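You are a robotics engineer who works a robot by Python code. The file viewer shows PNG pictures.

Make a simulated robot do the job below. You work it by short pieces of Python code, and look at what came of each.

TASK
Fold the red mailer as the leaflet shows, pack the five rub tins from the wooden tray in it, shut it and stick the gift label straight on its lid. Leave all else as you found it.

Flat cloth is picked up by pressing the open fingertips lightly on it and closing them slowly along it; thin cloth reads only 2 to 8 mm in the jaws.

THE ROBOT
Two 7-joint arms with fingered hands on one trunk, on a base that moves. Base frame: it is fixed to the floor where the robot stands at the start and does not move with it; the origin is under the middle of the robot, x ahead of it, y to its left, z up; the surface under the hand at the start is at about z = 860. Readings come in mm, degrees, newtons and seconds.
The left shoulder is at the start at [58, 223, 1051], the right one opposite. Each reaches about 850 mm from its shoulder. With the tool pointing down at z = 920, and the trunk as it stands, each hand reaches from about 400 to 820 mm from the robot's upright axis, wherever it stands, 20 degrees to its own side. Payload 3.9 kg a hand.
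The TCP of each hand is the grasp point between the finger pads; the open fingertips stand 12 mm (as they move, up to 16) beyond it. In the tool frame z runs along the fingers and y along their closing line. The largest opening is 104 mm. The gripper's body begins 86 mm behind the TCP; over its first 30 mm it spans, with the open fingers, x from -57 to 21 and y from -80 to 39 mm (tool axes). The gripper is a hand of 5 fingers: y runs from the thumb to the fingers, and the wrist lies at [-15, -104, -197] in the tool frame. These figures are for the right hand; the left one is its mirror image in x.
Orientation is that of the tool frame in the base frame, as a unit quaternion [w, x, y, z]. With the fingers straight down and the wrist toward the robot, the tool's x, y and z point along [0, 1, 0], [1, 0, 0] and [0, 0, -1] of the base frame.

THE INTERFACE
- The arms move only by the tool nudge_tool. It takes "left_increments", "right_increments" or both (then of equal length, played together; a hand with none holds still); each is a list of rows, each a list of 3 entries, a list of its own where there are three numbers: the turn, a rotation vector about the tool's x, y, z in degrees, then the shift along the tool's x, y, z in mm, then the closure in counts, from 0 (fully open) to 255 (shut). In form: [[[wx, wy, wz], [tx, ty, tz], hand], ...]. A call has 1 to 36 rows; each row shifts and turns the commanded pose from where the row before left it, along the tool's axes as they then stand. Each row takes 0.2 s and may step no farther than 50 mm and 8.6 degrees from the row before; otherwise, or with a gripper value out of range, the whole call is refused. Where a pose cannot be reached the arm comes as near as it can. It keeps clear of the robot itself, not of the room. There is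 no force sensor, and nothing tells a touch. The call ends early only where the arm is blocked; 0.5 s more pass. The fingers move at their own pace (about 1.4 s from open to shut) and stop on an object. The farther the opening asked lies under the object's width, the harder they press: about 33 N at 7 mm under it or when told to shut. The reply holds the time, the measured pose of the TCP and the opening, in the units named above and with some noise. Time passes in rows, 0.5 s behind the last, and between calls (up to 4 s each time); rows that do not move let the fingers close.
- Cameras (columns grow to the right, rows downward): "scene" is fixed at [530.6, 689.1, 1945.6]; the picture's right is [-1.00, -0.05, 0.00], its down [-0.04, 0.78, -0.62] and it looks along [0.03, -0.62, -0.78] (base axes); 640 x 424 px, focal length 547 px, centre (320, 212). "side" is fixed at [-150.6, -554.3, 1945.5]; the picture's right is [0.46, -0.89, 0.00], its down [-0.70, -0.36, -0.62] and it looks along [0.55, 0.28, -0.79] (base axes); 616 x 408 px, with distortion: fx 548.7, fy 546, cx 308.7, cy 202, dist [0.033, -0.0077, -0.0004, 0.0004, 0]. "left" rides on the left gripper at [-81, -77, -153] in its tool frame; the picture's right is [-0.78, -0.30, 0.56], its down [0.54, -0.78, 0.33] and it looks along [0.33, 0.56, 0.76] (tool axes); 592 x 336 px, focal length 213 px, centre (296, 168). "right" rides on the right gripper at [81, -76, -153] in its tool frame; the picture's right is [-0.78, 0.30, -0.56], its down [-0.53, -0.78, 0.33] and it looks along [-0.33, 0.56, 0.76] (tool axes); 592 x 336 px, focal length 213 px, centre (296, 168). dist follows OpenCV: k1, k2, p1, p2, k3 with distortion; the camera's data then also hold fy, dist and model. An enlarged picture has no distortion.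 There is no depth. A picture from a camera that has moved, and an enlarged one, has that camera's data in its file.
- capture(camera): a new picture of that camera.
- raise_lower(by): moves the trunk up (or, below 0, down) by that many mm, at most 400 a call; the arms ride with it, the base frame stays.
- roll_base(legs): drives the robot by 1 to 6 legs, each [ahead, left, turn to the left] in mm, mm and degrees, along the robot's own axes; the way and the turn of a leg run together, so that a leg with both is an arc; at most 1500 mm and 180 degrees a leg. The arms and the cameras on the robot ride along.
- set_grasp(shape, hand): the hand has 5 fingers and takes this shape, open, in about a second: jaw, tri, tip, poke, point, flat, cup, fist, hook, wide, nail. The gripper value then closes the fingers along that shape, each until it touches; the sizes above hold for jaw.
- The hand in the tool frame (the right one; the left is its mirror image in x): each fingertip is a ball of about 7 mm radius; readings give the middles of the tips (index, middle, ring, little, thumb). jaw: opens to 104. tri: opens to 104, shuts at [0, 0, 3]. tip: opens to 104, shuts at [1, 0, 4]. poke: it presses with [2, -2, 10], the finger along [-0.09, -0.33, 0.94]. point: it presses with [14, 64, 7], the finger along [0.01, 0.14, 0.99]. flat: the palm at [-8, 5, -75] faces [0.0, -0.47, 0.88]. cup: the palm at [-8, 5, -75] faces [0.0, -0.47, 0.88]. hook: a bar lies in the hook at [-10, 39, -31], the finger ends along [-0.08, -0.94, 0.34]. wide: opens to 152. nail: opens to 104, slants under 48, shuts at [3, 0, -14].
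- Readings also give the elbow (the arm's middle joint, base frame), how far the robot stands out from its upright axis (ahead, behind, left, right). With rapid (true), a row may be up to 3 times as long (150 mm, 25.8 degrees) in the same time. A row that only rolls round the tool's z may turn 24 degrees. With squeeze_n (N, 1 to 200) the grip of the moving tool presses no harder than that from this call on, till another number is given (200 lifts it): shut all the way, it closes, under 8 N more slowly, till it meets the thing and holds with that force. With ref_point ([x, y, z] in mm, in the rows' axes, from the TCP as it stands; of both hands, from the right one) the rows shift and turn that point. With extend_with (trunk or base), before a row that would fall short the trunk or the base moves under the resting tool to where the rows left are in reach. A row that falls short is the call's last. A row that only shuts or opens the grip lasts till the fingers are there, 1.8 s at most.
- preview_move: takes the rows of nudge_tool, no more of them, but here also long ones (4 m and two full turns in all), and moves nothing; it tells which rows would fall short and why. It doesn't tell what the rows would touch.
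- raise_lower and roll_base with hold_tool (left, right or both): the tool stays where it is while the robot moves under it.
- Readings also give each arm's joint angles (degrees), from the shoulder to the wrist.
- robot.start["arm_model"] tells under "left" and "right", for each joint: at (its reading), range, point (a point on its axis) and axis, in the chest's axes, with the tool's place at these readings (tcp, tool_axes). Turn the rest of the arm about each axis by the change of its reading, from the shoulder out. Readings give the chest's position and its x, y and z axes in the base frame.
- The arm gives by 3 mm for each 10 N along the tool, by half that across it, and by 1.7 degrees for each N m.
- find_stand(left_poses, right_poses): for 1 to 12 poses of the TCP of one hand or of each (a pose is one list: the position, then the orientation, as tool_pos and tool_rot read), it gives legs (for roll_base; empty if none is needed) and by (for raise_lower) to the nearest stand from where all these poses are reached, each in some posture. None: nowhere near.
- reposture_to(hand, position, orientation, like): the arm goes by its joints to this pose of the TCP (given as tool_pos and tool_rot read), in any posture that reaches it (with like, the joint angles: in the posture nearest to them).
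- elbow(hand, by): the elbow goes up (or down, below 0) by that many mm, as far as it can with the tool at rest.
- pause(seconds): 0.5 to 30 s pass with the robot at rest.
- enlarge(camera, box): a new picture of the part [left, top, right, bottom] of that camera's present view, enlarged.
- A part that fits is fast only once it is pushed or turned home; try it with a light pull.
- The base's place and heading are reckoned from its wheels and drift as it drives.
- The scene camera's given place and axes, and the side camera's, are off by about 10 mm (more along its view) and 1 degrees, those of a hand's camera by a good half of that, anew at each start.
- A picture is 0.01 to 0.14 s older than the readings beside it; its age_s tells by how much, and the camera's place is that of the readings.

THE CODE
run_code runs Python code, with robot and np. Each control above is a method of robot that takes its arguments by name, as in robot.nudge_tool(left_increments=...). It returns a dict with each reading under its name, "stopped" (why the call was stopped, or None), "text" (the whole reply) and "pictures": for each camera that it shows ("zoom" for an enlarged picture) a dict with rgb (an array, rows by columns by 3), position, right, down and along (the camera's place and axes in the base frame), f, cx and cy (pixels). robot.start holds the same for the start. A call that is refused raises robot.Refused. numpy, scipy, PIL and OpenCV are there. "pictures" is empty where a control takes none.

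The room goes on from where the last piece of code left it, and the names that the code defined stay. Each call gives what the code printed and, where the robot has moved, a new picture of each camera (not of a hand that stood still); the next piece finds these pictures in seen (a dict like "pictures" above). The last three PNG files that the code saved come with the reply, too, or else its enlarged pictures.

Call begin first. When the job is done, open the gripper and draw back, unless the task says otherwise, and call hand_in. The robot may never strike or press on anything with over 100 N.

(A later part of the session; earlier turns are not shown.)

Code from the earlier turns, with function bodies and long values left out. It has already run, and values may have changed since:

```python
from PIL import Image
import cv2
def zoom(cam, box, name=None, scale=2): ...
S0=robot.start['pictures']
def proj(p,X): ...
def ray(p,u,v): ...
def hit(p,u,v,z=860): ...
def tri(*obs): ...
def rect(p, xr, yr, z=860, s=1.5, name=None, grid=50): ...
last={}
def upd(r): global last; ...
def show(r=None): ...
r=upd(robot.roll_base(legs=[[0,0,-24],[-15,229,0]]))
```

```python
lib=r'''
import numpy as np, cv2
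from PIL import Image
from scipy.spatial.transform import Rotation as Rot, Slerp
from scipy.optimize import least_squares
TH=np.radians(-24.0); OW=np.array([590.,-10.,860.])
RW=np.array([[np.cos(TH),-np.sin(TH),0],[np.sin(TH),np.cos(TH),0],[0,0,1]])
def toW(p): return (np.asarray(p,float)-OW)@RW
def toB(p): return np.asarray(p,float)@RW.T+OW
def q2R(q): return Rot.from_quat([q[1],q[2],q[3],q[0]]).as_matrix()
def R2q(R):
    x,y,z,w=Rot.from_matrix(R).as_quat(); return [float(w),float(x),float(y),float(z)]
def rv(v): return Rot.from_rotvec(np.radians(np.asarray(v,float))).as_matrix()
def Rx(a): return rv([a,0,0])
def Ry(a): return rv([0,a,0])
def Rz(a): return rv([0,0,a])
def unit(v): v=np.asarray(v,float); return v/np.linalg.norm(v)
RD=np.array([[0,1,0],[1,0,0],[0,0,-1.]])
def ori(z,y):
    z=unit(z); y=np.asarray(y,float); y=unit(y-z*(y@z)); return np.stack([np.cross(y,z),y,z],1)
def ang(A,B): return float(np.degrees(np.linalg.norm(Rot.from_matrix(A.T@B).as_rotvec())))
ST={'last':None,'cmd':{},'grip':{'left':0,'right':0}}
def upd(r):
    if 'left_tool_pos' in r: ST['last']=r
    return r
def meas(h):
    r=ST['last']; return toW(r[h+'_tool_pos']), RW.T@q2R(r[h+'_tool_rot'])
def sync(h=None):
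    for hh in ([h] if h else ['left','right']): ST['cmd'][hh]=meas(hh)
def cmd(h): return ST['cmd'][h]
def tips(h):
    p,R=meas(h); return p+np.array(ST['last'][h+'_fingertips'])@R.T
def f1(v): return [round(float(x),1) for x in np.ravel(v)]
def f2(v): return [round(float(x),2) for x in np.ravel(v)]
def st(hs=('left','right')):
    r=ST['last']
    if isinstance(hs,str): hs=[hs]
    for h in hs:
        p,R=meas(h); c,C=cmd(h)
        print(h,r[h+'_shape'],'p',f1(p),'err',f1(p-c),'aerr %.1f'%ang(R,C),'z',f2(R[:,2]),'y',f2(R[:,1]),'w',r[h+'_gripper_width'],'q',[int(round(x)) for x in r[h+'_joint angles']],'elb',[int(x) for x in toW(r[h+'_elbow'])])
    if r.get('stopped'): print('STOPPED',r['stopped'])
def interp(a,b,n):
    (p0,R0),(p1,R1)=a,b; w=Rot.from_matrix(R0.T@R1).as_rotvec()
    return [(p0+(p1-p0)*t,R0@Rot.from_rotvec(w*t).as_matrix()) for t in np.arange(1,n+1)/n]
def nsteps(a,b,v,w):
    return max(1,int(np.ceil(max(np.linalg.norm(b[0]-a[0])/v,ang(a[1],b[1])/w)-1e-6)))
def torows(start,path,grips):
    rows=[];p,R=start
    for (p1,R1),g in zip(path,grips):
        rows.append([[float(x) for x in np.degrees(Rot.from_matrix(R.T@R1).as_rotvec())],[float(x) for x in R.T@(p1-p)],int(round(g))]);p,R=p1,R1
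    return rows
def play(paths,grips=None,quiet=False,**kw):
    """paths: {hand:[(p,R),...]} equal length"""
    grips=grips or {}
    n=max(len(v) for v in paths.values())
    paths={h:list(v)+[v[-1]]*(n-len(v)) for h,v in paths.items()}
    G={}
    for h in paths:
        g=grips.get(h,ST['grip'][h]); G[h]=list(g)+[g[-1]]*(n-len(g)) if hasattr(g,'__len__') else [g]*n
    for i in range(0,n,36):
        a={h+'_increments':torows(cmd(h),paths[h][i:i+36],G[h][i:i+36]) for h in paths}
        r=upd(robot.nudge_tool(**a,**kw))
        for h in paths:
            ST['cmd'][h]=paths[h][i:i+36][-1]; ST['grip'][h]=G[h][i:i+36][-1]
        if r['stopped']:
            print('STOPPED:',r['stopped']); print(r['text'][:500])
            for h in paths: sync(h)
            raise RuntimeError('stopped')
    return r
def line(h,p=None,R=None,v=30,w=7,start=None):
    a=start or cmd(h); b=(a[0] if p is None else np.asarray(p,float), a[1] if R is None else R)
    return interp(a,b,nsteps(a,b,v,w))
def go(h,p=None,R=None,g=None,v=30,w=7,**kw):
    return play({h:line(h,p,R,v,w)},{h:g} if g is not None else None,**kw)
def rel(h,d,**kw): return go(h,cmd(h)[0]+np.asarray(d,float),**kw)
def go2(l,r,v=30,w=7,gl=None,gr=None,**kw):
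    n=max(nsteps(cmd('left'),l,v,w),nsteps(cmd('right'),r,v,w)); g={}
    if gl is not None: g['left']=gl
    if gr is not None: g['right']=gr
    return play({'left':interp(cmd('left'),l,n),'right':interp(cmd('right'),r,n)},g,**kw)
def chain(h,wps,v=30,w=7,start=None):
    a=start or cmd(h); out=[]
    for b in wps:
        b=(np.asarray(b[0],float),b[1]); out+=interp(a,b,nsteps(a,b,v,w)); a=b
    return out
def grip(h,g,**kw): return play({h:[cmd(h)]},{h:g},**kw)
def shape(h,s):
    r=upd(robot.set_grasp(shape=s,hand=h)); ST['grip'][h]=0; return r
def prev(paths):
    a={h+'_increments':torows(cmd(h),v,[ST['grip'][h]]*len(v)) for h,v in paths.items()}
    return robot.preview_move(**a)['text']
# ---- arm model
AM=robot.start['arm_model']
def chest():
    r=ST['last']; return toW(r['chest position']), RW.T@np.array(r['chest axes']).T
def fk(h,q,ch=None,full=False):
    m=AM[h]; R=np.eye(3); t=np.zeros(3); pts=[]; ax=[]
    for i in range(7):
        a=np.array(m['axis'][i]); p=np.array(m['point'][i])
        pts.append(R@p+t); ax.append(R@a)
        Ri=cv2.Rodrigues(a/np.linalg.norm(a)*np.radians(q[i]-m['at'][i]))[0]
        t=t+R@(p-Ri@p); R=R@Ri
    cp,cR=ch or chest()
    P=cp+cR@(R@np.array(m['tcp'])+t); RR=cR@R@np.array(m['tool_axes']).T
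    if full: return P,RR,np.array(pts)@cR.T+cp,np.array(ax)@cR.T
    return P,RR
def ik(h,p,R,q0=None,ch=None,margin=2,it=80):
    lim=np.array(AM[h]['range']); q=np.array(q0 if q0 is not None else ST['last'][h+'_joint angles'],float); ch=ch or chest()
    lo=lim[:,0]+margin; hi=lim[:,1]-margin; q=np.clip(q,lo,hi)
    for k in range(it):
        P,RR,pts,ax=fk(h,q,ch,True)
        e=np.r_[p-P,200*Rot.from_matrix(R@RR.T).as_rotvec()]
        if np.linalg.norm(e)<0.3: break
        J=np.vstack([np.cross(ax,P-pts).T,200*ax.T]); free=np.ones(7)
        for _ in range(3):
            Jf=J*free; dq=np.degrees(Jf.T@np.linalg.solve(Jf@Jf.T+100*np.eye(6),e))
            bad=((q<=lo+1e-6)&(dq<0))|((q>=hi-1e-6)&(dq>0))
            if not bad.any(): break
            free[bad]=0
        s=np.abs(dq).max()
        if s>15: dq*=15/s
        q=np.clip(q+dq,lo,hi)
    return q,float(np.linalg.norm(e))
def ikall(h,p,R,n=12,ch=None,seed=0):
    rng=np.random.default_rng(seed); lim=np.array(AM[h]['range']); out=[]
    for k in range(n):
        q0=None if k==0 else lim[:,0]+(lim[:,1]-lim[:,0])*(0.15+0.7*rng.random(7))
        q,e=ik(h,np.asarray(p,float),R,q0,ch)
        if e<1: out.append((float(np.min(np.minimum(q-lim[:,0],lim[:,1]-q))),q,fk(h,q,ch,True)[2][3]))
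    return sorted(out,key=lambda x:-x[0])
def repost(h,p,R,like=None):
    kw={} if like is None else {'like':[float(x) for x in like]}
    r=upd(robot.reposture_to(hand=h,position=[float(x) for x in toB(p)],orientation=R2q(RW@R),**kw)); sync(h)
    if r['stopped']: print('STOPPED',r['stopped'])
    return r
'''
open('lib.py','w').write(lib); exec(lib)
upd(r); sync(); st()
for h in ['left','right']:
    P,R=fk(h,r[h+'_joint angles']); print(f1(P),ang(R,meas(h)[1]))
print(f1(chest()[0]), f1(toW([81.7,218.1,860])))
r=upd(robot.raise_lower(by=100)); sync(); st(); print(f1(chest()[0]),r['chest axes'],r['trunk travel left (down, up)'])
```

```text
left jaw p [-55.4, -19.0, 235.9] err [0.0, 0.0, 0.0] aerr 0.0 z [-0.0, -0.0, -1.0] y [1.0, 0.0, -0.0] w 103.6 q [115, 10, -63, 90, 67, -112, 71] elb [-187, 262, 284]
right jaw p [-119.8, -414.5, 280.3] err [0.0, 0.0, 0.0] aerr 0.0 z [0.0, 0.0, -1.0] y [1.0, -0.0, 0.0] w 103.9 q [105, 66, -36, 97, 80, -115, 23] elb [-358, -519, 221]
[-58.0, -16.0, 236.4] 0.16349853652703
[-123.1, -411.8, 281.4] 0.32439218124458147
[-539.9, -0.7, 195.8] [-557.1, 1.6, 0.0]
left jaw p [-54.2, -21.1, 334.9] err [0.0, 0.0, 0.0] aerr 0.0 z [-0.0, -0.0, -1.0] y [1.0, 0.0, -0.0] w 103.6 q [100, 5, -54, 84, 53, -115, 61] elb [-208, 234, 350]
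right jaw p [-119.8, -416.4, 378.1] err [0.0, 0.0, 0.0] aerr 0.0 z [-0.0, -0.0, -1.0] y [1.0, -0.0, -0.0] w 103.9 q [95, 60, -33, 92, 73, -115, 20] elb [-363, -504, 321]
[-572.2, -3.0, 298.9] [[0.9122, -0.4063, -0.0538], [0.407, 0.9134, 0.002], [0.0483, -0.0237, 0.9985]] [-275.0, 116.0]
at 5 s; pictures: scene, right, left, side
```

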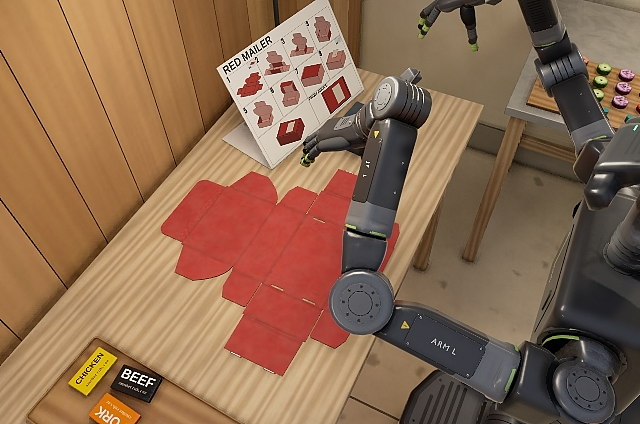

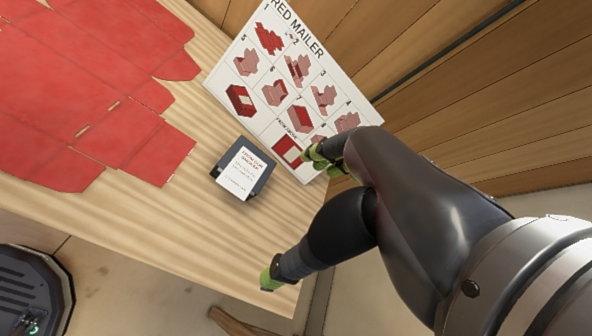

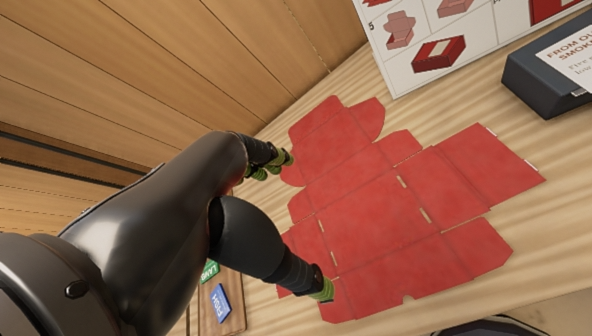

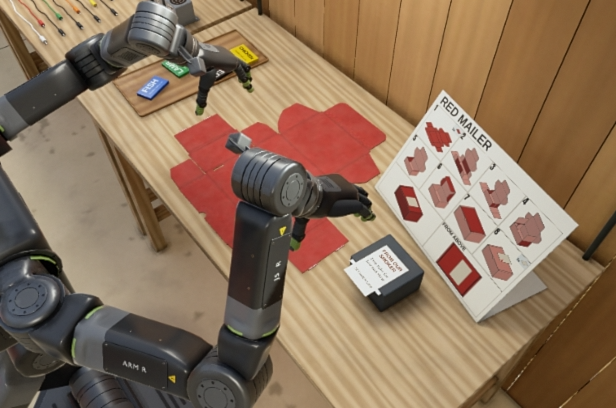

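```python
L=(np.array([-170,540,170.]),Rz(30)@RD); Rr=(np.array([-260,-540,170.]),Rz(-40)@RD)
print(prev({'left':line('left',*L),'right':interp(cmd('right'),Rr,len(line('left',*L)))})[:600])
go2(L,Rr); st()
```

```text
every row is in reach
left fingertips at the last pose, as now bent (base frame): [[711.0, 556.0, 1030.0], [710.0, 573.0, 1029.0], [710.0, 590.0, 1033.0], [705.0, 604.0, 1052.0], [594.0, 549.0, 1031.0]]
right fingertips at the last pose, as now bent (base frame): [[164.0, -445.0, 1030.0], [149.0, -453.0, 1029.0], [133.0, -461.0, 1033.0], [119.0, -466.0, 1052.0], [107.0, -343.0, 1031.0]]
left jaw p [-174.4, 543.9, 177.6] err [-4.4, 3.9, 7.6] aerr 0.5 z [0.01, 0.0, -1.0] y [0.86, 0.5, 0.01] w 103.7 q [92, 98, -75, 111, 70, -75, 44] elb [-562, 547, 307]
right jaw p [-261.7, -538.0, 172.2] err [-1.7, 2.0, 2.2] aerr 0.4 z [0.0, 0.0, -1.0] y [0.77, -0.64, 0.0] w 103.9 q [72, 116, -62, 126, 72, -70, 57] elb [-653, -524, 352]
at 11 s; pictures: scene, right, left, side
```

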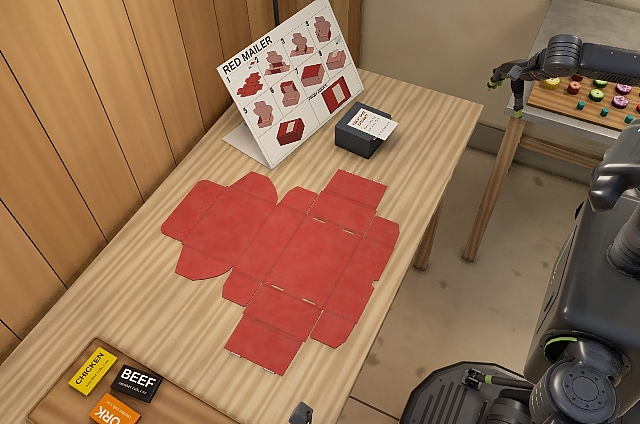

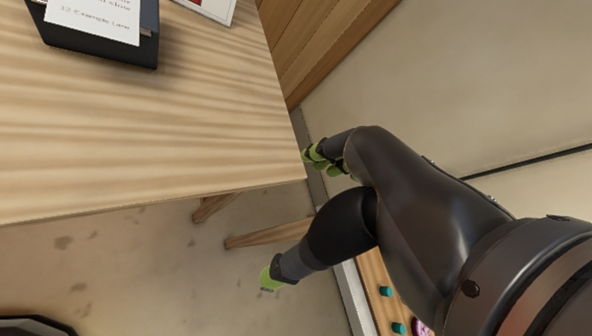

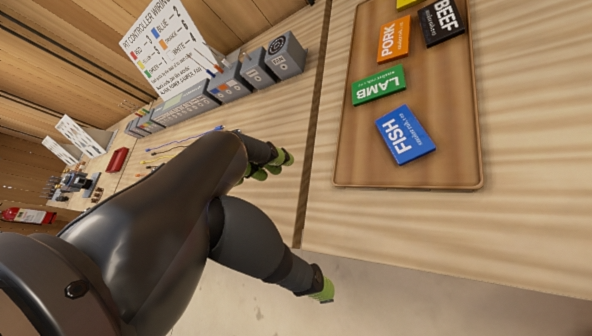

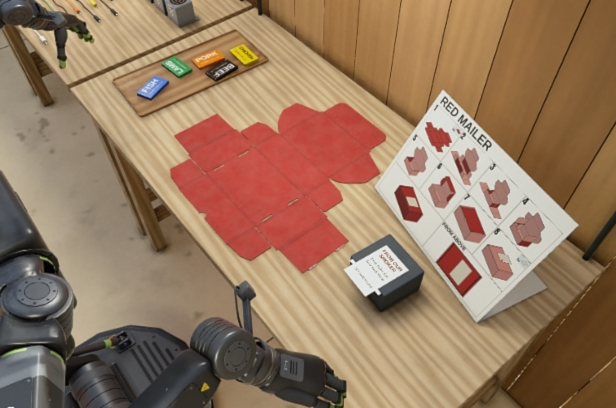

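```python
lib2=r'''
CAL={}  # per camera correction: (dR, dt) in W frame
def camW(p,cam=None):
    c={k:p[k] for k in p if k in('rgb','f','cx','cy','fy','dist')}
    R=RW.T@np.stack([p['right'],p['down'],p['along']],1); t=toW(p['position'])
    U,_,Vt=np.linalg.svd(R); R=U@Vt
    c['R0']=R; c['t0']=t; c['cam']=cam
    return recal(c)
def recal(c):
    R,t=c['R0'],c['t0']
    if c['cam'] in CAL:
        x=CAL[c['cam']]; t=t+R@x[3:6]; R=R@rv(x[:3])
    c['position']=t; c['right'],c['down'],c['along']=R.T
    return c
def cap(cam): return camW(robot.capture(camera=cam)['pictures'][cam],cam)
def zm(cam,box): return camW(robot.enlarge(camera=cam,box=[float(b) for b in box])['pictures']['zoom'],cam)
def hit(p,u,v,z=0):
    o,d=ray(p,u,v);return o+d*(z-o[2])/d[2]
def hitpl(p,u,v,p0,n):
    o,d=ray(p,u,v);n=np.asarray(n,float);return o+d*((np.asarray(p0)-o)@n)/(d@n)
SZ={'scene':(640,424),'side':(616,408),'left':(592,336),'right':(592,336)}
def look(cam,P,r=120,name=None,scale=2,draw=None):
    """zoom on W point P with radius r mm"""
    c=cap(cam); uv=proj(c,P); d=(np.asarray(P)-c['position'])@c['along']; W,H=SZ[cam]
    hh=min(max(r*c['f']/d,H/12),H/2); ww=hh*W/H
    u=np.clip(uv[0],ww,W-ww); v=np.clip(uv[1],hh,H-hh)
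    z=zm(cam,[round(u-ww),round(v-hh),round(u+ww),round(v+hh)]); z=up(z,scale)
    if name: save(z,name,draw)
    return z
def up(c,s):
    c=dict(c); im=c['rgb']; c['rgb']=cv2.resize(im,None,fx=s,fy=s,interpolation=cv2.INTER_CUBIC)
    c['f']=c['f']*s; c['cx']=c['cx']*s; c['cy']=c['cy']*s
    if c.get('fy'): c['fy']*=s
    return c
def save(c,name,draw=None):
    im=np.ascontiguousarray(c['rgb']).copy()
    for it in (draw or []):
        it=np.asarray(it,float)
        if it.ndim==1:
            u=proj(c,it); cv2.drawMarker(im,(int(round(u[0])),int(round(u[1]))),(0,255,255),cv2.MARKER_CROSS,12,1)
        else:
            if ((it-c['position'])@c['along']).min()<5: continue
            u=proj(c,it); cv2.polylines(im,[np.round((u-0.5)*8).astype(np.int32)],False,(0,255,255),1,cv2.LINE_AA,3)
    Image.fromarray(im).save(name)
def mosaic(cam,box,k=5):
    W,H=SZ[cam]; c=cap(cam); tw,th=int(W/k),int(H/k)
    V=dict(c); V['dist']=None; V['fy']=None; V['f']=c['f']*k; V['cx']=(c['cx']-box[0])*k; V['cy']=(c['cy']-box[1])*k
    out=np.zeros(((box[3]-box[1])*k,(box[2]-box[0])*k,3),np.uint8)
    for y in range(box[1],box[3],th-8):
        for x in range(box[0],box[2],tw-8):
            x0=min(max(x-4,0),W-tw); y0=min(max(y-4,0),H-th)
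            z=zm(cam,[x0,y0,x0+tw,y0+th])
            K1=np.array([[z['f'],0,z['cx']-.5],[0,z.get('fy') or z['f'],z['cy']-.5],[0,0,1]]); K2=np.array([[V['f'],0,V['cx']-.5],[0,V['f'],V['cy']-.5],[0,0,1]])
            Hm=K2@V['R0'].T@z['R0']@np.linalg.inv(K1)
            w=cv2.warpPerspective(z['rgb'],Hm,out.shape[1::-1],flags=cv2.INTER_CUBIC)
            m=cv2.warpPerspective(np.pad(np.ones((z['rgb'].shape[0]-8,z['rgb'].shape[1]-8),np.uint8),4),Hm,out.shape[1::-1],flags=cv2.INTER_NEAREST)>0
            out[m]=w[m]
    V['rgb']=out; return V
def top(p,xr,yr,z=0,s=2,name=None,grid=50,draw=None):
    xs=xr[1]-(np.arange(int((xr[1]-xr[0])*s))+.5)/s; ys=yr[1]-(np.arange(int((yr[1]-yr[0])*s))+.5)/s
    X,Y=np.meshgrid(xs,ys,indexing='ij')
    uv=(proj(p,np.stack([X,Y,np.full_like(X,z)],-1))-.5).astype(np.float32)
    im=cv2.remap(np.ascontiguousarray(p['rgb']),uv[...,0],uv[...,1],cv2.INTER_CUBIC); raw=im.copy()
    if grid:
        ov=im.copy()
        gx=range(int(np.ceil(xr[0]/grid)*grid),int(xr[1])+1,grid); gy=range(int(np.ceil(yr[0]/grid)*grid),int(yr[1])+1,grid)
        for x in gx: r=int((xr[1]-x)*s);cv2.line(ov,(0,r),(im.shape[1],r),(0,255,255),1)
        for y in gy: c=int((yr[1]-y)*s);cv2.line(ov,(c,0),(c,im.shape[0]),(0,255,255),1)
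        im=cv2.addWeighted(im,0.75,ov,0.25,0)
        for x in gx: r=int((xr[1]-x)*s);cv2.putText(im,str(x),(2,r-2),0,0.4,(0,0,255),1)
        for y in gy: c=int((yr[1]-y)*s);cv2.putText(im,str(y),(c+2,12),0,0.4,(0,0,255),1)
    for it in (draw or []):
        it=np.asarray(it,float); u=np.stack([(yr[1]-it[...,1])*s,(xr[1]-it[...,0])*s],-1)-.5
        if it.ndim==1: cv2.drawMarker(im,(int(u[0]),int(u[1])),(0,255,255),cv2.MARKER_CROSS,12,1)
        else: cv2.polylines(im,[np.round(u*8).astype(np.int32)],False,(0,255,255),1,cv2.LINE_AA,3)
    if name: Image.fromarray(im).save(name)
    return raw
'''
open('lib2.py','w').write(lib2); exec(lib2)
z=robot.enlarge(camera='side',box=[160,90,280,170])['pictures']['zoom']; print({k:v for k,v in z.items() if k!='rgb'}, z['rgb'].shape)
M1=mosaic('scene',[150,155,410,385]); M2=mosaic('side',[160,90,400,285])
top(M1,(-220,370),(-320,320),s=2,name='a.png'); top(M2,(-220,370),(-320,320),s=2,name='b.png');
```

```text
{'position': array([-150.6, -554.3, 1945.5]), 'right': array([ 0.4569, -0.8895,  0.    ]), 'down': array([-0.6991, -0.3591, -0.6183]), 'along': array([ 0.55  ,  0.2825, -0.7859]), 'f': 2805.4, 'cx': 760.4, 'cy': 574.4, 'age_s': 0.051} (411, 616, 3)
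at 11 s; pictures: a.png, b.png
```

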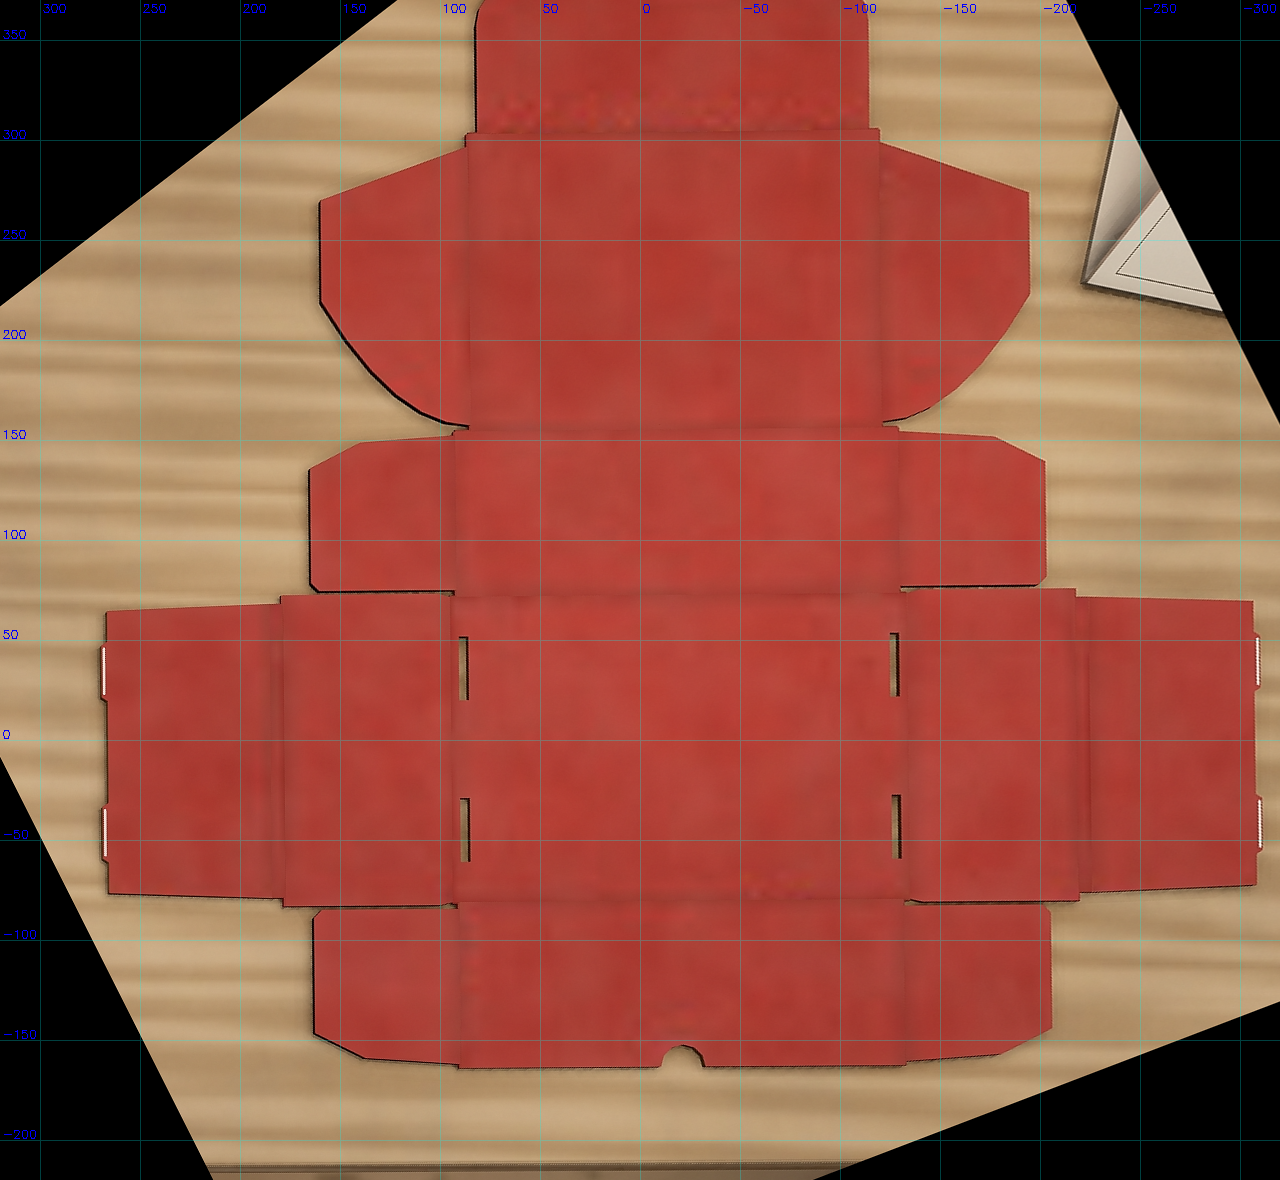

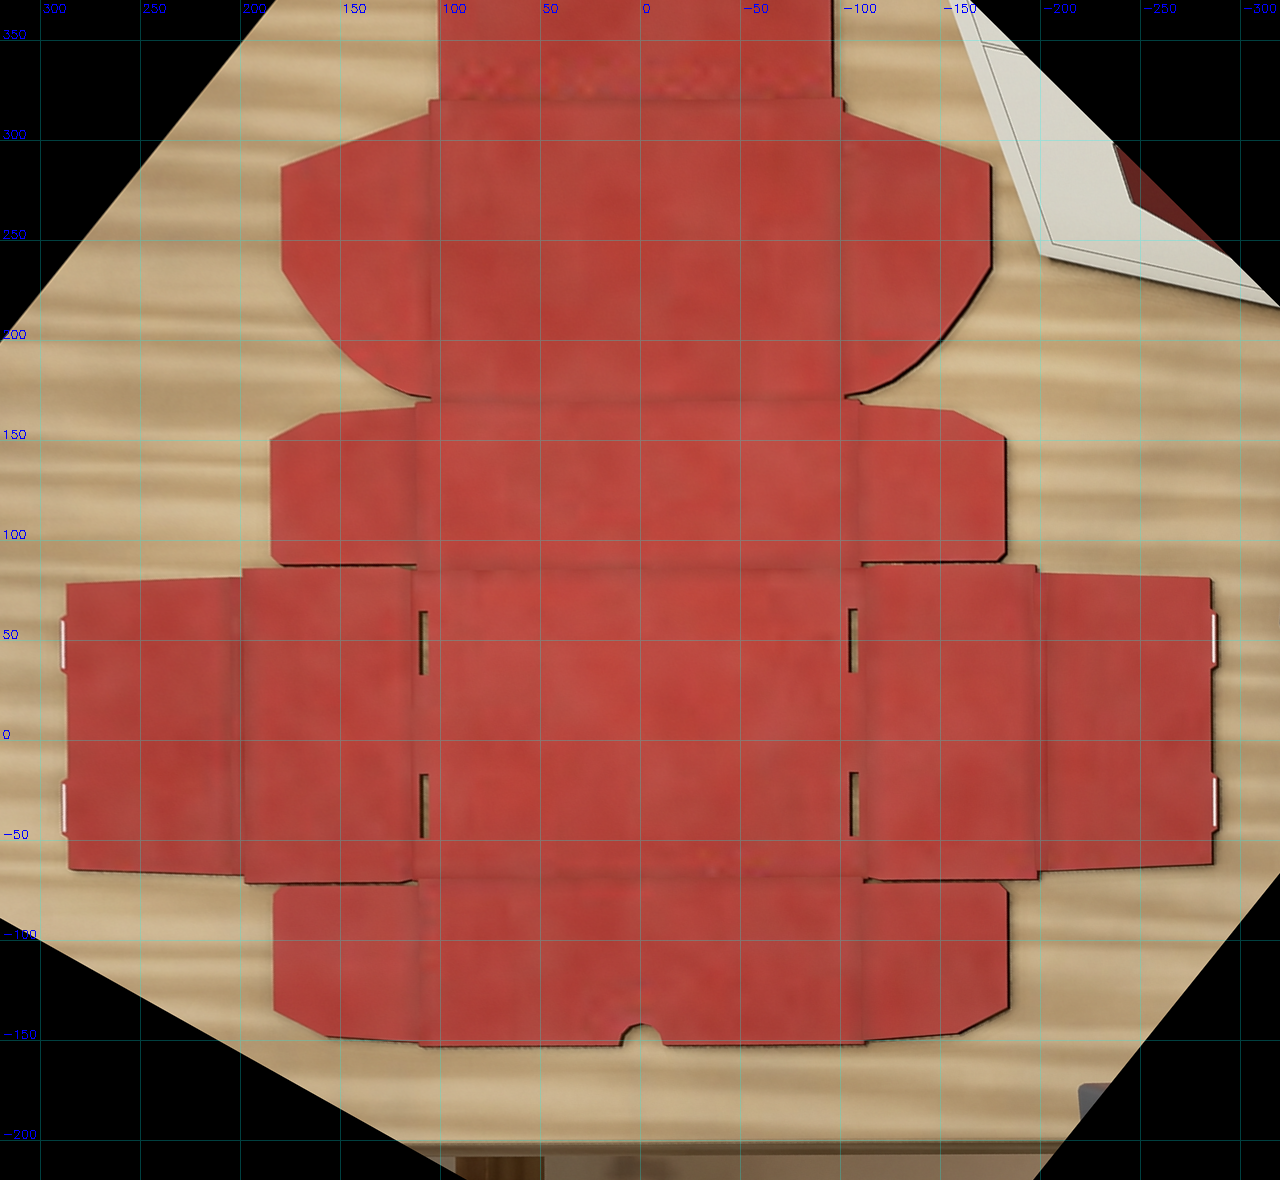

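```python
VIEWS=[]
def settle(h):
    play({h:[cmd(h)]})
def goc(h,p,R=None,**kw):
    # go, then re-sync and correct (free air only)
    R=cmd(h)[1] if R is None else R
    go(h,p,R,**kw); sync(h); go(h,p,R)
sync()
for p,R in [((-120,200,130),Rz(0)@RD),((-130,120,170),Rz(35)@Ry(15)@RD),((-30,160,110),Rz(-35)@RD),((0,40,190),Ry(20)@Rx(-15)@RD),((-100,-10,120),Rz(10)@Ry(-10)@RD)]:
    try:
        go('left',p,R)
    except RuntimeError: pass
    st('left'); settle('left'); st('left')
    VIEWS.append((mosaic('left',[200,0,592,336],k=2),cap('scene'),cap('side'),tips('left'),meas('left')))
    sync('left')
for i in range(3): top(VIEWS[i*2][0],(-220,400),(-320,320),s=1,name='abc'[i]+'.png')
```

```text
left jaw p [-122.5, 198.0, 122.9] err [-2.5, -2.0, -7.1] aerr 0.5 z [-0.0, 0.01, -1.0] y [1.0, -0.01, -0.0] w 103.7 q [87, 58, -80, 129, 56, -84, 70] elb [-349, 488, 289]
left jaw p [-123.4, 199.3, 123.2] err [-3.4, -0.7, -6.8] aerr 0.5 z [-0.0, 0.01, -1.0] y [1.0, -0.01, -0.0] w 103.7 q [87, 58, -80, 129, 56, -83, 70] elb [-347, 493, 288]
left jaw p [-125.0, 119.8, 170.7] err [5.0, -0.2, 0.7] aerr 0.6 z [-0.22, -0.15, -0.96] y [0.79, 0.56, -0.27] w 103.7 q [101, 35, -84, 111, 80, -105, 109] elb [-260, 392, 348]
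left jaw p [-124.8, 119.9, 170.4] err [5.2, -0.1, 0.4] aerr 0.3 z [-0.21, -0.15, -0.97] y [0.79, 0.56, -0.26] w 103.7 q [101, 35, -84, 111, 80, -105, 108] elb [-258, 393, 347]
left jaw p [-30.8, 159.8, 112.0] err [-0.8, -0.2, 2.0] aerr 0.4 z [0.0, -0.0, -1.0] y [0.82, -0.58, 0.01] w 103.7 q [89, 50, -85, 102, 76, -57, 20] elb [-308, 459, 293]
left jaw p [-31.1, 159.6, 112.1] err [-1.1, -0.4, 2.1] aerr 0.4 z [0.0, -0.0, -1.0] y [0.82, -0.58, 0.01] w 103.7 q [89, 50, -85, 102, 76, -57, 20] elb [-308, 459, 293]
left jaw p [-1.2, 42.0, 190.0] err [-1.2, 2.0, 0.0] aerr 0.3 z [-0.33, -0.26, -0.91] y [0.94, 0.0, -0.34] w 103.7 q [100, 23, -83, 76, 87, -82, 61] elb [-227, 333, 338]
left jaw p [-1.1, 41.5, 189.7] err [-1.1, 1.5, -0.3] aerr 0.4 z [-0.33, -0.25, -0.91] y [0.94, 0.0, -0.34] w 103.7 q [100, 23, -83, 76, 87, -82, 61] elb [-227, 333, 338]
left jaw p [-98.1, -11.3, 120.3] err [1.9, -1.3, 0.3] aerr 0.3 z [0.17, 0.03, -0.98] y [0.97, 0.17, 0.18] w 103.7 q [102, 14, -99, 113, 50, -96, 110] elb [-214, 279, 347]
left jaw p [-98.4, -10.6, 119.2] err [1.6, -0.6, -0.8] aerr 0.3 z [0.17, 0.03, -0.98] y [0.97, 0.17, 0.17] w 103.7 q [102, 14, -99, 113, 50, -96, 109] elb [-214, 282, 348]
at 24 s; pictures: scene, left, side, a.png, b.png, c.png
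```

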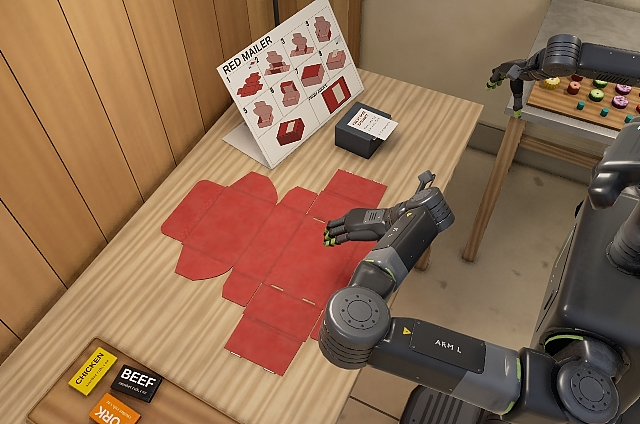

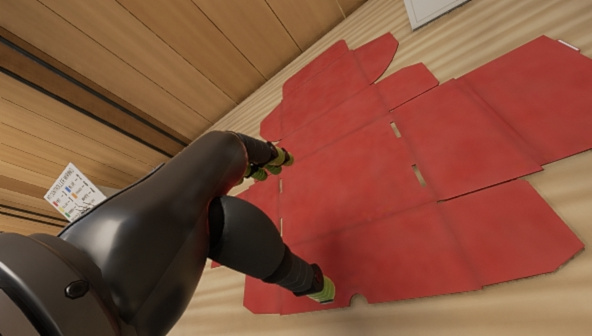

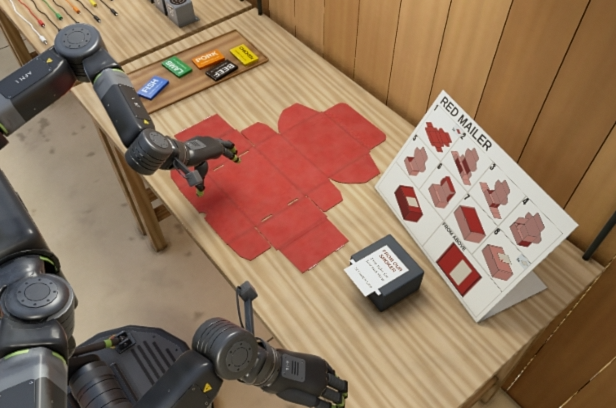

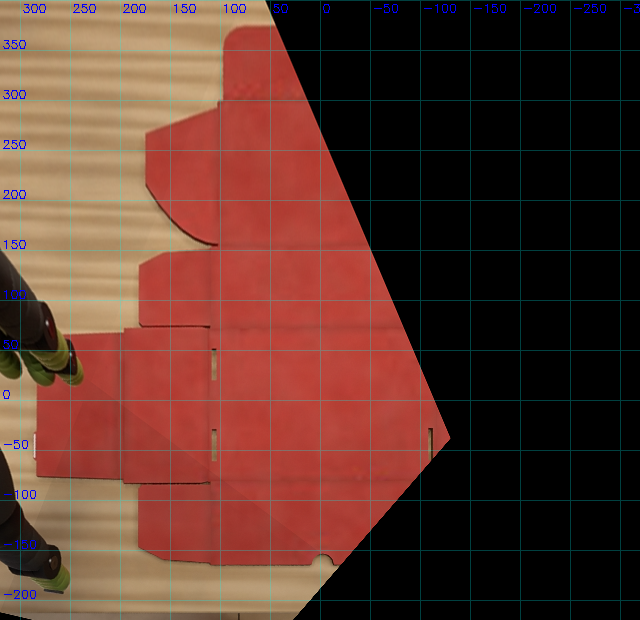

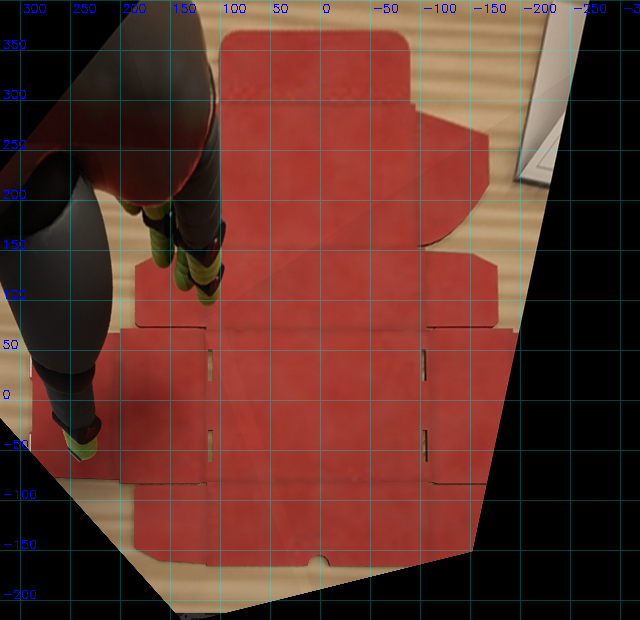

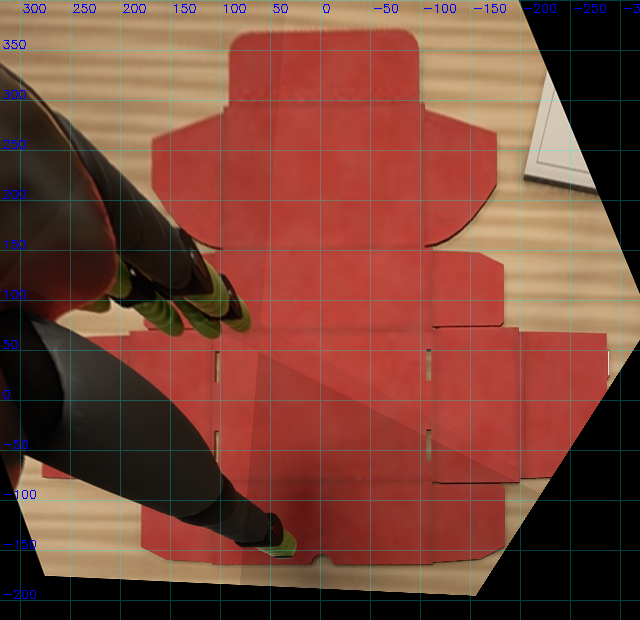

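```python
lib3=r'''
HIST={'left':[],'right':[]}
def sync(h=None):
    for hh in ([h] if h else ['left','right']): ST['cmd'][hh]=meas(hh); HIST[hh]=[(meas(hh),meas(hh))]
def refit(h):
    """call in free air: refine the estimate of the commanded pose"""
    HIST[h].append((cmd(h),meas(h))); HIST[h]=HIST[h][-14:]; H=HIST[h]; c0=cmd(h)[0]; n=len(H)
    def app(x,a): R=rv(x[:3]); return (c0+R@(a[0]-c0)+x[3:],R@a[1])
    def res(x):
        o=[]
        for i,(a,m) in enumerate(H):
            b=app(x,a); w=0.88**(n-1-i); o+=list(w*(b[0]-m[0])/0.8)+list(w*np.degrees(Rot.from_matrix(b[1]@m[1].T).as_rotvec())/0.3)
        return o
    x=least_squares(res,np.zeros(6),loss='soft_l1').x
    ST['cmd'][h]=app(x,cmd(h)); HIST[h]=[(app(x,a),m) for a,m in H]
    return x
def goc(h,p=None,R=None,**kw):
    p=cmd(h)[0] if p is None else np.asarray(p,float); R=cmd(h)[1] if R is None else R
    go(h,p,R,**kw); refit(h); go(h,p,R); refit(h)
def goc2(l,r,**kw):
    l=(np.asarray(l[0],float),l[1]); r=(np.asarray(r[0],float),r[1])
    go2(l,r,**kw); refit('left'); refit('right'); go2(l,r); refit('left'); refit('right')
MIR=np.diag([1,-1,1.]); MX=np.diag([-1,1,1.])
def mir(p,R): return MIR@np.asarray(p,float), MIR@R@MX
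'''
open('lib3.py','w').write(lib3); exec(lib3)
sync()
rr=robot.capture(camera='left'); print([k for k in rr])
goc('left',(-170,480,150),Rz(10)@RD); st('left')
for p,R in [((-120,200,150),Rz(0)@RD),((-130,120,170),Rz(35)@Ry(15)@RD),((-30,160,110),Rz(-35)@RD),((0,40,190),Ry(20)@Rx(-15)@RD),((-100,-10,120),Rz(10)@Ry(-10)@RD)]:
    p,R=mir(p,R)
    try:
        goc('right',p,R)
    except RuntimeError: pass
    st('right')
    VIEWS.append((mosaic('right',[0,0,392,336],k=2),cap('scene'),cap('side'),tips('right'),meas('right')))
for i in range(3): top(VIEWS[5+i*2][0],(-220,400),(-320,320),s=1,name='abc'[i]+'.png')
```

```text
['stopped', 'text', 'taken', 'pictures']
left jaw p [-169.2, 479.4, 148.4] err [0.3, -0.3, -0.9] aerr 0.2 z [-0.0, 0.0, -1.0] y [0.98, 0.17, -0.0] w 103.7 q [111, 98, -96, 116, 75, -69, 30] elb [-561, 549, 286]
right jaw p [-118.7, -202.4, 149.3] err [0.6, -1.4, -0.1] aerr 0.4 z [-0.0, -0.01, -1.0] y [1.0, 0.0, -0.0] w 103.9 q [76, 54, -60, 128, 57, -95, 63] elb [-333, -480, 249]
right jaw p [-131.9, -119.3, 169.8] err [-1.3, 0.4, -0.0] aerr 0.3 z [-0.21, 0.14, -0.97] y [0.79, -0.55, -0.25] w 103.9 q [98, 34, -80, 113, 77, -109, 109] elb [-254, -392, 327]
right jaw p [-29.6, -161.3, 111.1] err [0.3, -0.8, 0.8] aerr 0.2 z [-0.0, -0.0, -1.0] y [0.82, 0.57, -0.0] w 103.9 q [86, 49, -81, 101, 76, -60, 19] elb [-308, -457, 281]
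right jaw p [0.4, -40.1, 191.1] err [0.3, -0.1, 0.9] aerr 0.3 z [-0.33, 0.26, -0.91] y [0.94, 0.0, -0.34] w 103.9 q [97, 22, -79, 75, 84, -83, 60] elb [-225, -327, 330]
right jaw p [-100.5, 12.0, 121.2] err [-0.3, 1.4, 0.9] aerr 0.1 z [0.17, -0.03, -0.98] y [0.97, -0.17, 0.17] w 103.9 q [99, 14, -96, 113, 49, -98, 108] elb [-213, -279, 329]
at 46 s; pictures: scene, right, left, side, a.png, b.png, c.png
```

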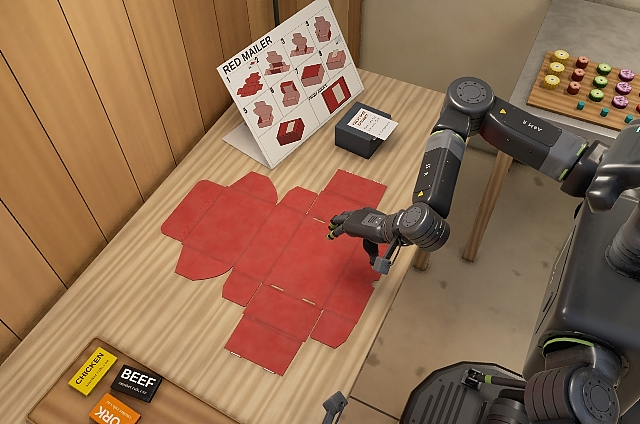

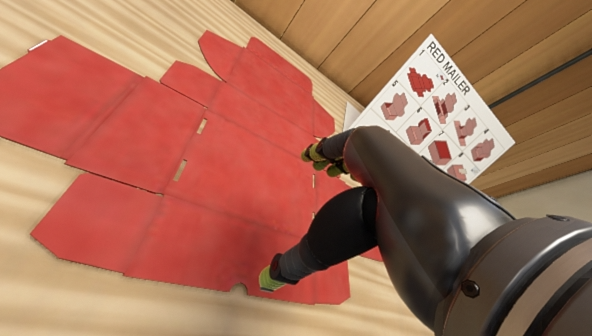

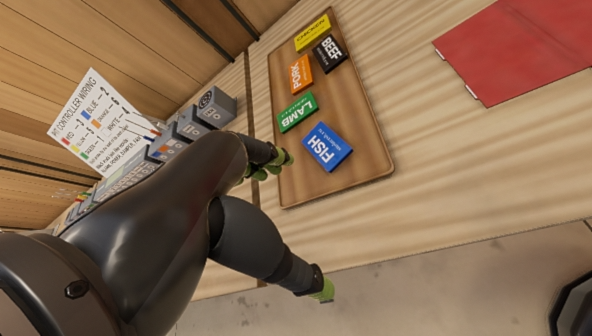

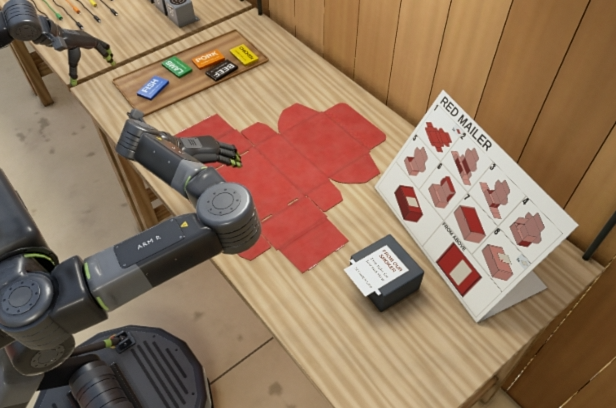

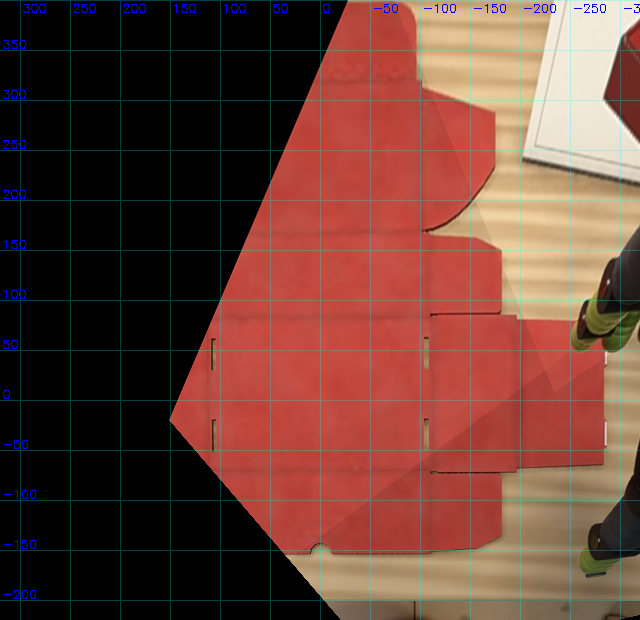

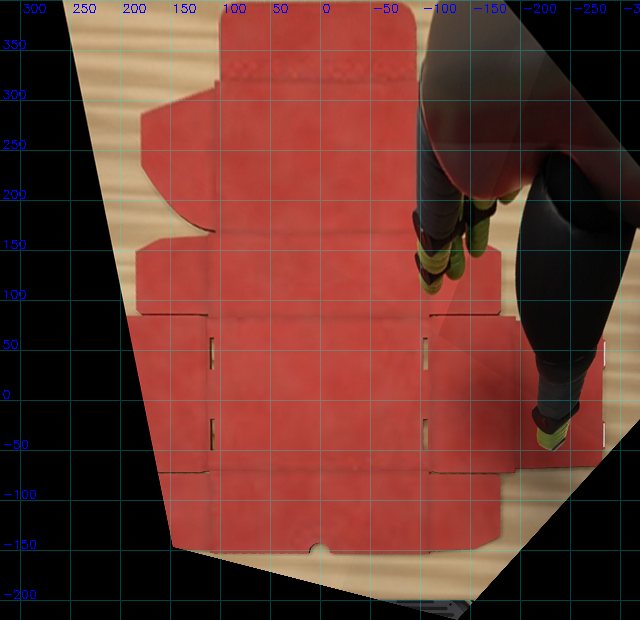

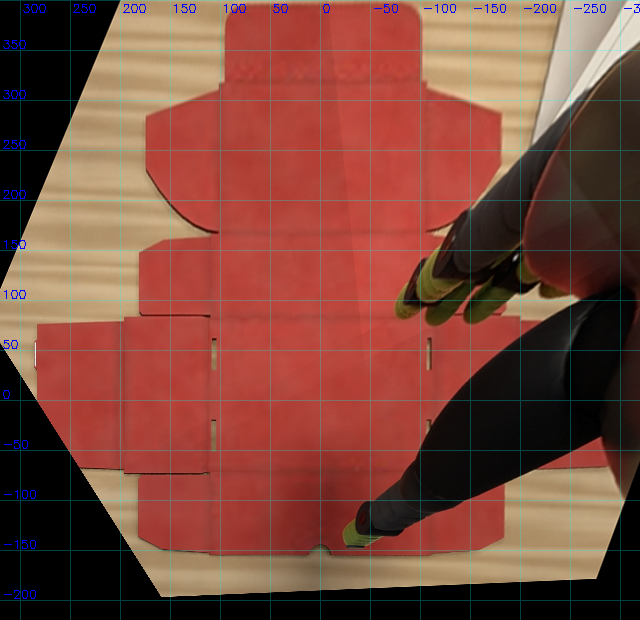

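```python
def redm(im):
    im=im.astype(np.float32); r,g,b=im[...,0],im[...,1],im[...,2]
    return np.clip(((r-g)/(r+25)-0.28)/0.2,0,1)*np.clip((r-50)/40,0,1)
XR=(-220,420);YR=(-330,330);sc=3
ref=redm(top(M2,XR,YR,z=0,s=sc,grid=0))
off2=np.array([8.3,0.8])  # blank centre in side top view
feat={}
for s_,n in[(1,'L'),(-1,'R')]:
    for k,(x,y) in dict(fe=(-143,183.5),i1=(-71,286.5),i2=(71,286.5),du=(278.5,177),be=(143,183.5),s1=(-40.5,108),s2=(40.5,108),nk=(165,120),lc=(308,103),sp=(80,190),sf=(-80,190)).items(): feat[k+n]=np.array([x,s_*y])+off2
feat['notch']=np.array([-155,0])+off2
def px(xy): return np.array([(YR[1]-xy[1])*sc,(XR[1]-xy[0])*sc])
def match(c,rng=32,hw=19):
    raw=top(c,XR,YR,z=0,s=sc,grid=0); im=redm(raw); valid=raw.sum(-1)>0; out={}
    for k,xy in feat.items():
        u,v=np.round(px(xy)).astype(int); h=hw*sc; g=rng*sc
        T=ref[v-h:v+h,u-h:u+h]; u0=max(u-h-g,0); v0=max(v-h-g,0); I=im[v0:v+h+g,u0:u+h+g]
        m=cv2.matchTemplate(cv2.GaussianBlur(I,(0,0),2),cv2.GaussianBlur(T,(0,0),2),cv2.TM_CCOEFF_NORMED); _,mx,_,(a,b)=cv2.minMaxLoc(m)
        if mx<0.9 or a in(0,m.shape[1]-1) or b in(0,m.shape[0]-1): continue
        if not valid[v0+b:v0+b+2*h,u0+a:u0+a+2*h].all(): continue
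        da=0.5*(m[b,a-1]-m[b,a+1])/(m[b,a-1]-2*m[b,a]+m[b,a+1]); db=0.5*(m[b-1,a]-m[b+1,a])/(m[b-1,a]-2*m[b,a]+m[b+1,a])
        uu=u0+a+da+h; vv=v0+b+db+h
        P=np.array([XR[1]-vv/sc,YR[1]-uu/sc,0]); out[k]=(proj(c,P),P[:2]-xy,mx)
    # reject outliers against an affine fit
    ks=list(out)
    if len(ks)>3:
        d=np.array([out[k][1] for k in ks]); med=np.median(d,0)
        for k in ks:
            if np.linalg.norm(out[k][1]-med)>11: del out[k]
    return out
CAMS=[M1,M2]+[v[0] for v in VIEWS]
OBS=[match(c) for c in CAMS]
for c,o in zip(CAMS,OBS): print(c['cam'],len(o),f1(np.median([v[1] for v in o.values()],0)))
z=look('scene',tips('right').mean(0),70,'a.png',draw=list(tips('right')))
z2=look('side',tips('right').mean(0),70,'b.png',draw=list(tips('right')))
z3=look('right',tips('right').mean(0),80,'c.png',draw=list(tips('right')))
```

```text
scene 9 [-11.2, -21.0]
side 9 [0.0, -0.1]
left 5 [-12.6, -1.9]
left 8 [-10.0, -6.2]
left 6 [-14.1, 2.0]
left 10 [-13.0, -4.3]
left 1 [2.4, -4.2]
right 4 [-3.1, 0.5]
right 5 [-6.2, -1.4]
right 6 [-2.4, 0.6]
right 6 [-5.3, -2.8]
right 8 [-2.8, -1.8]
at 46 s; pictures: a.png, b.png, c.png
```

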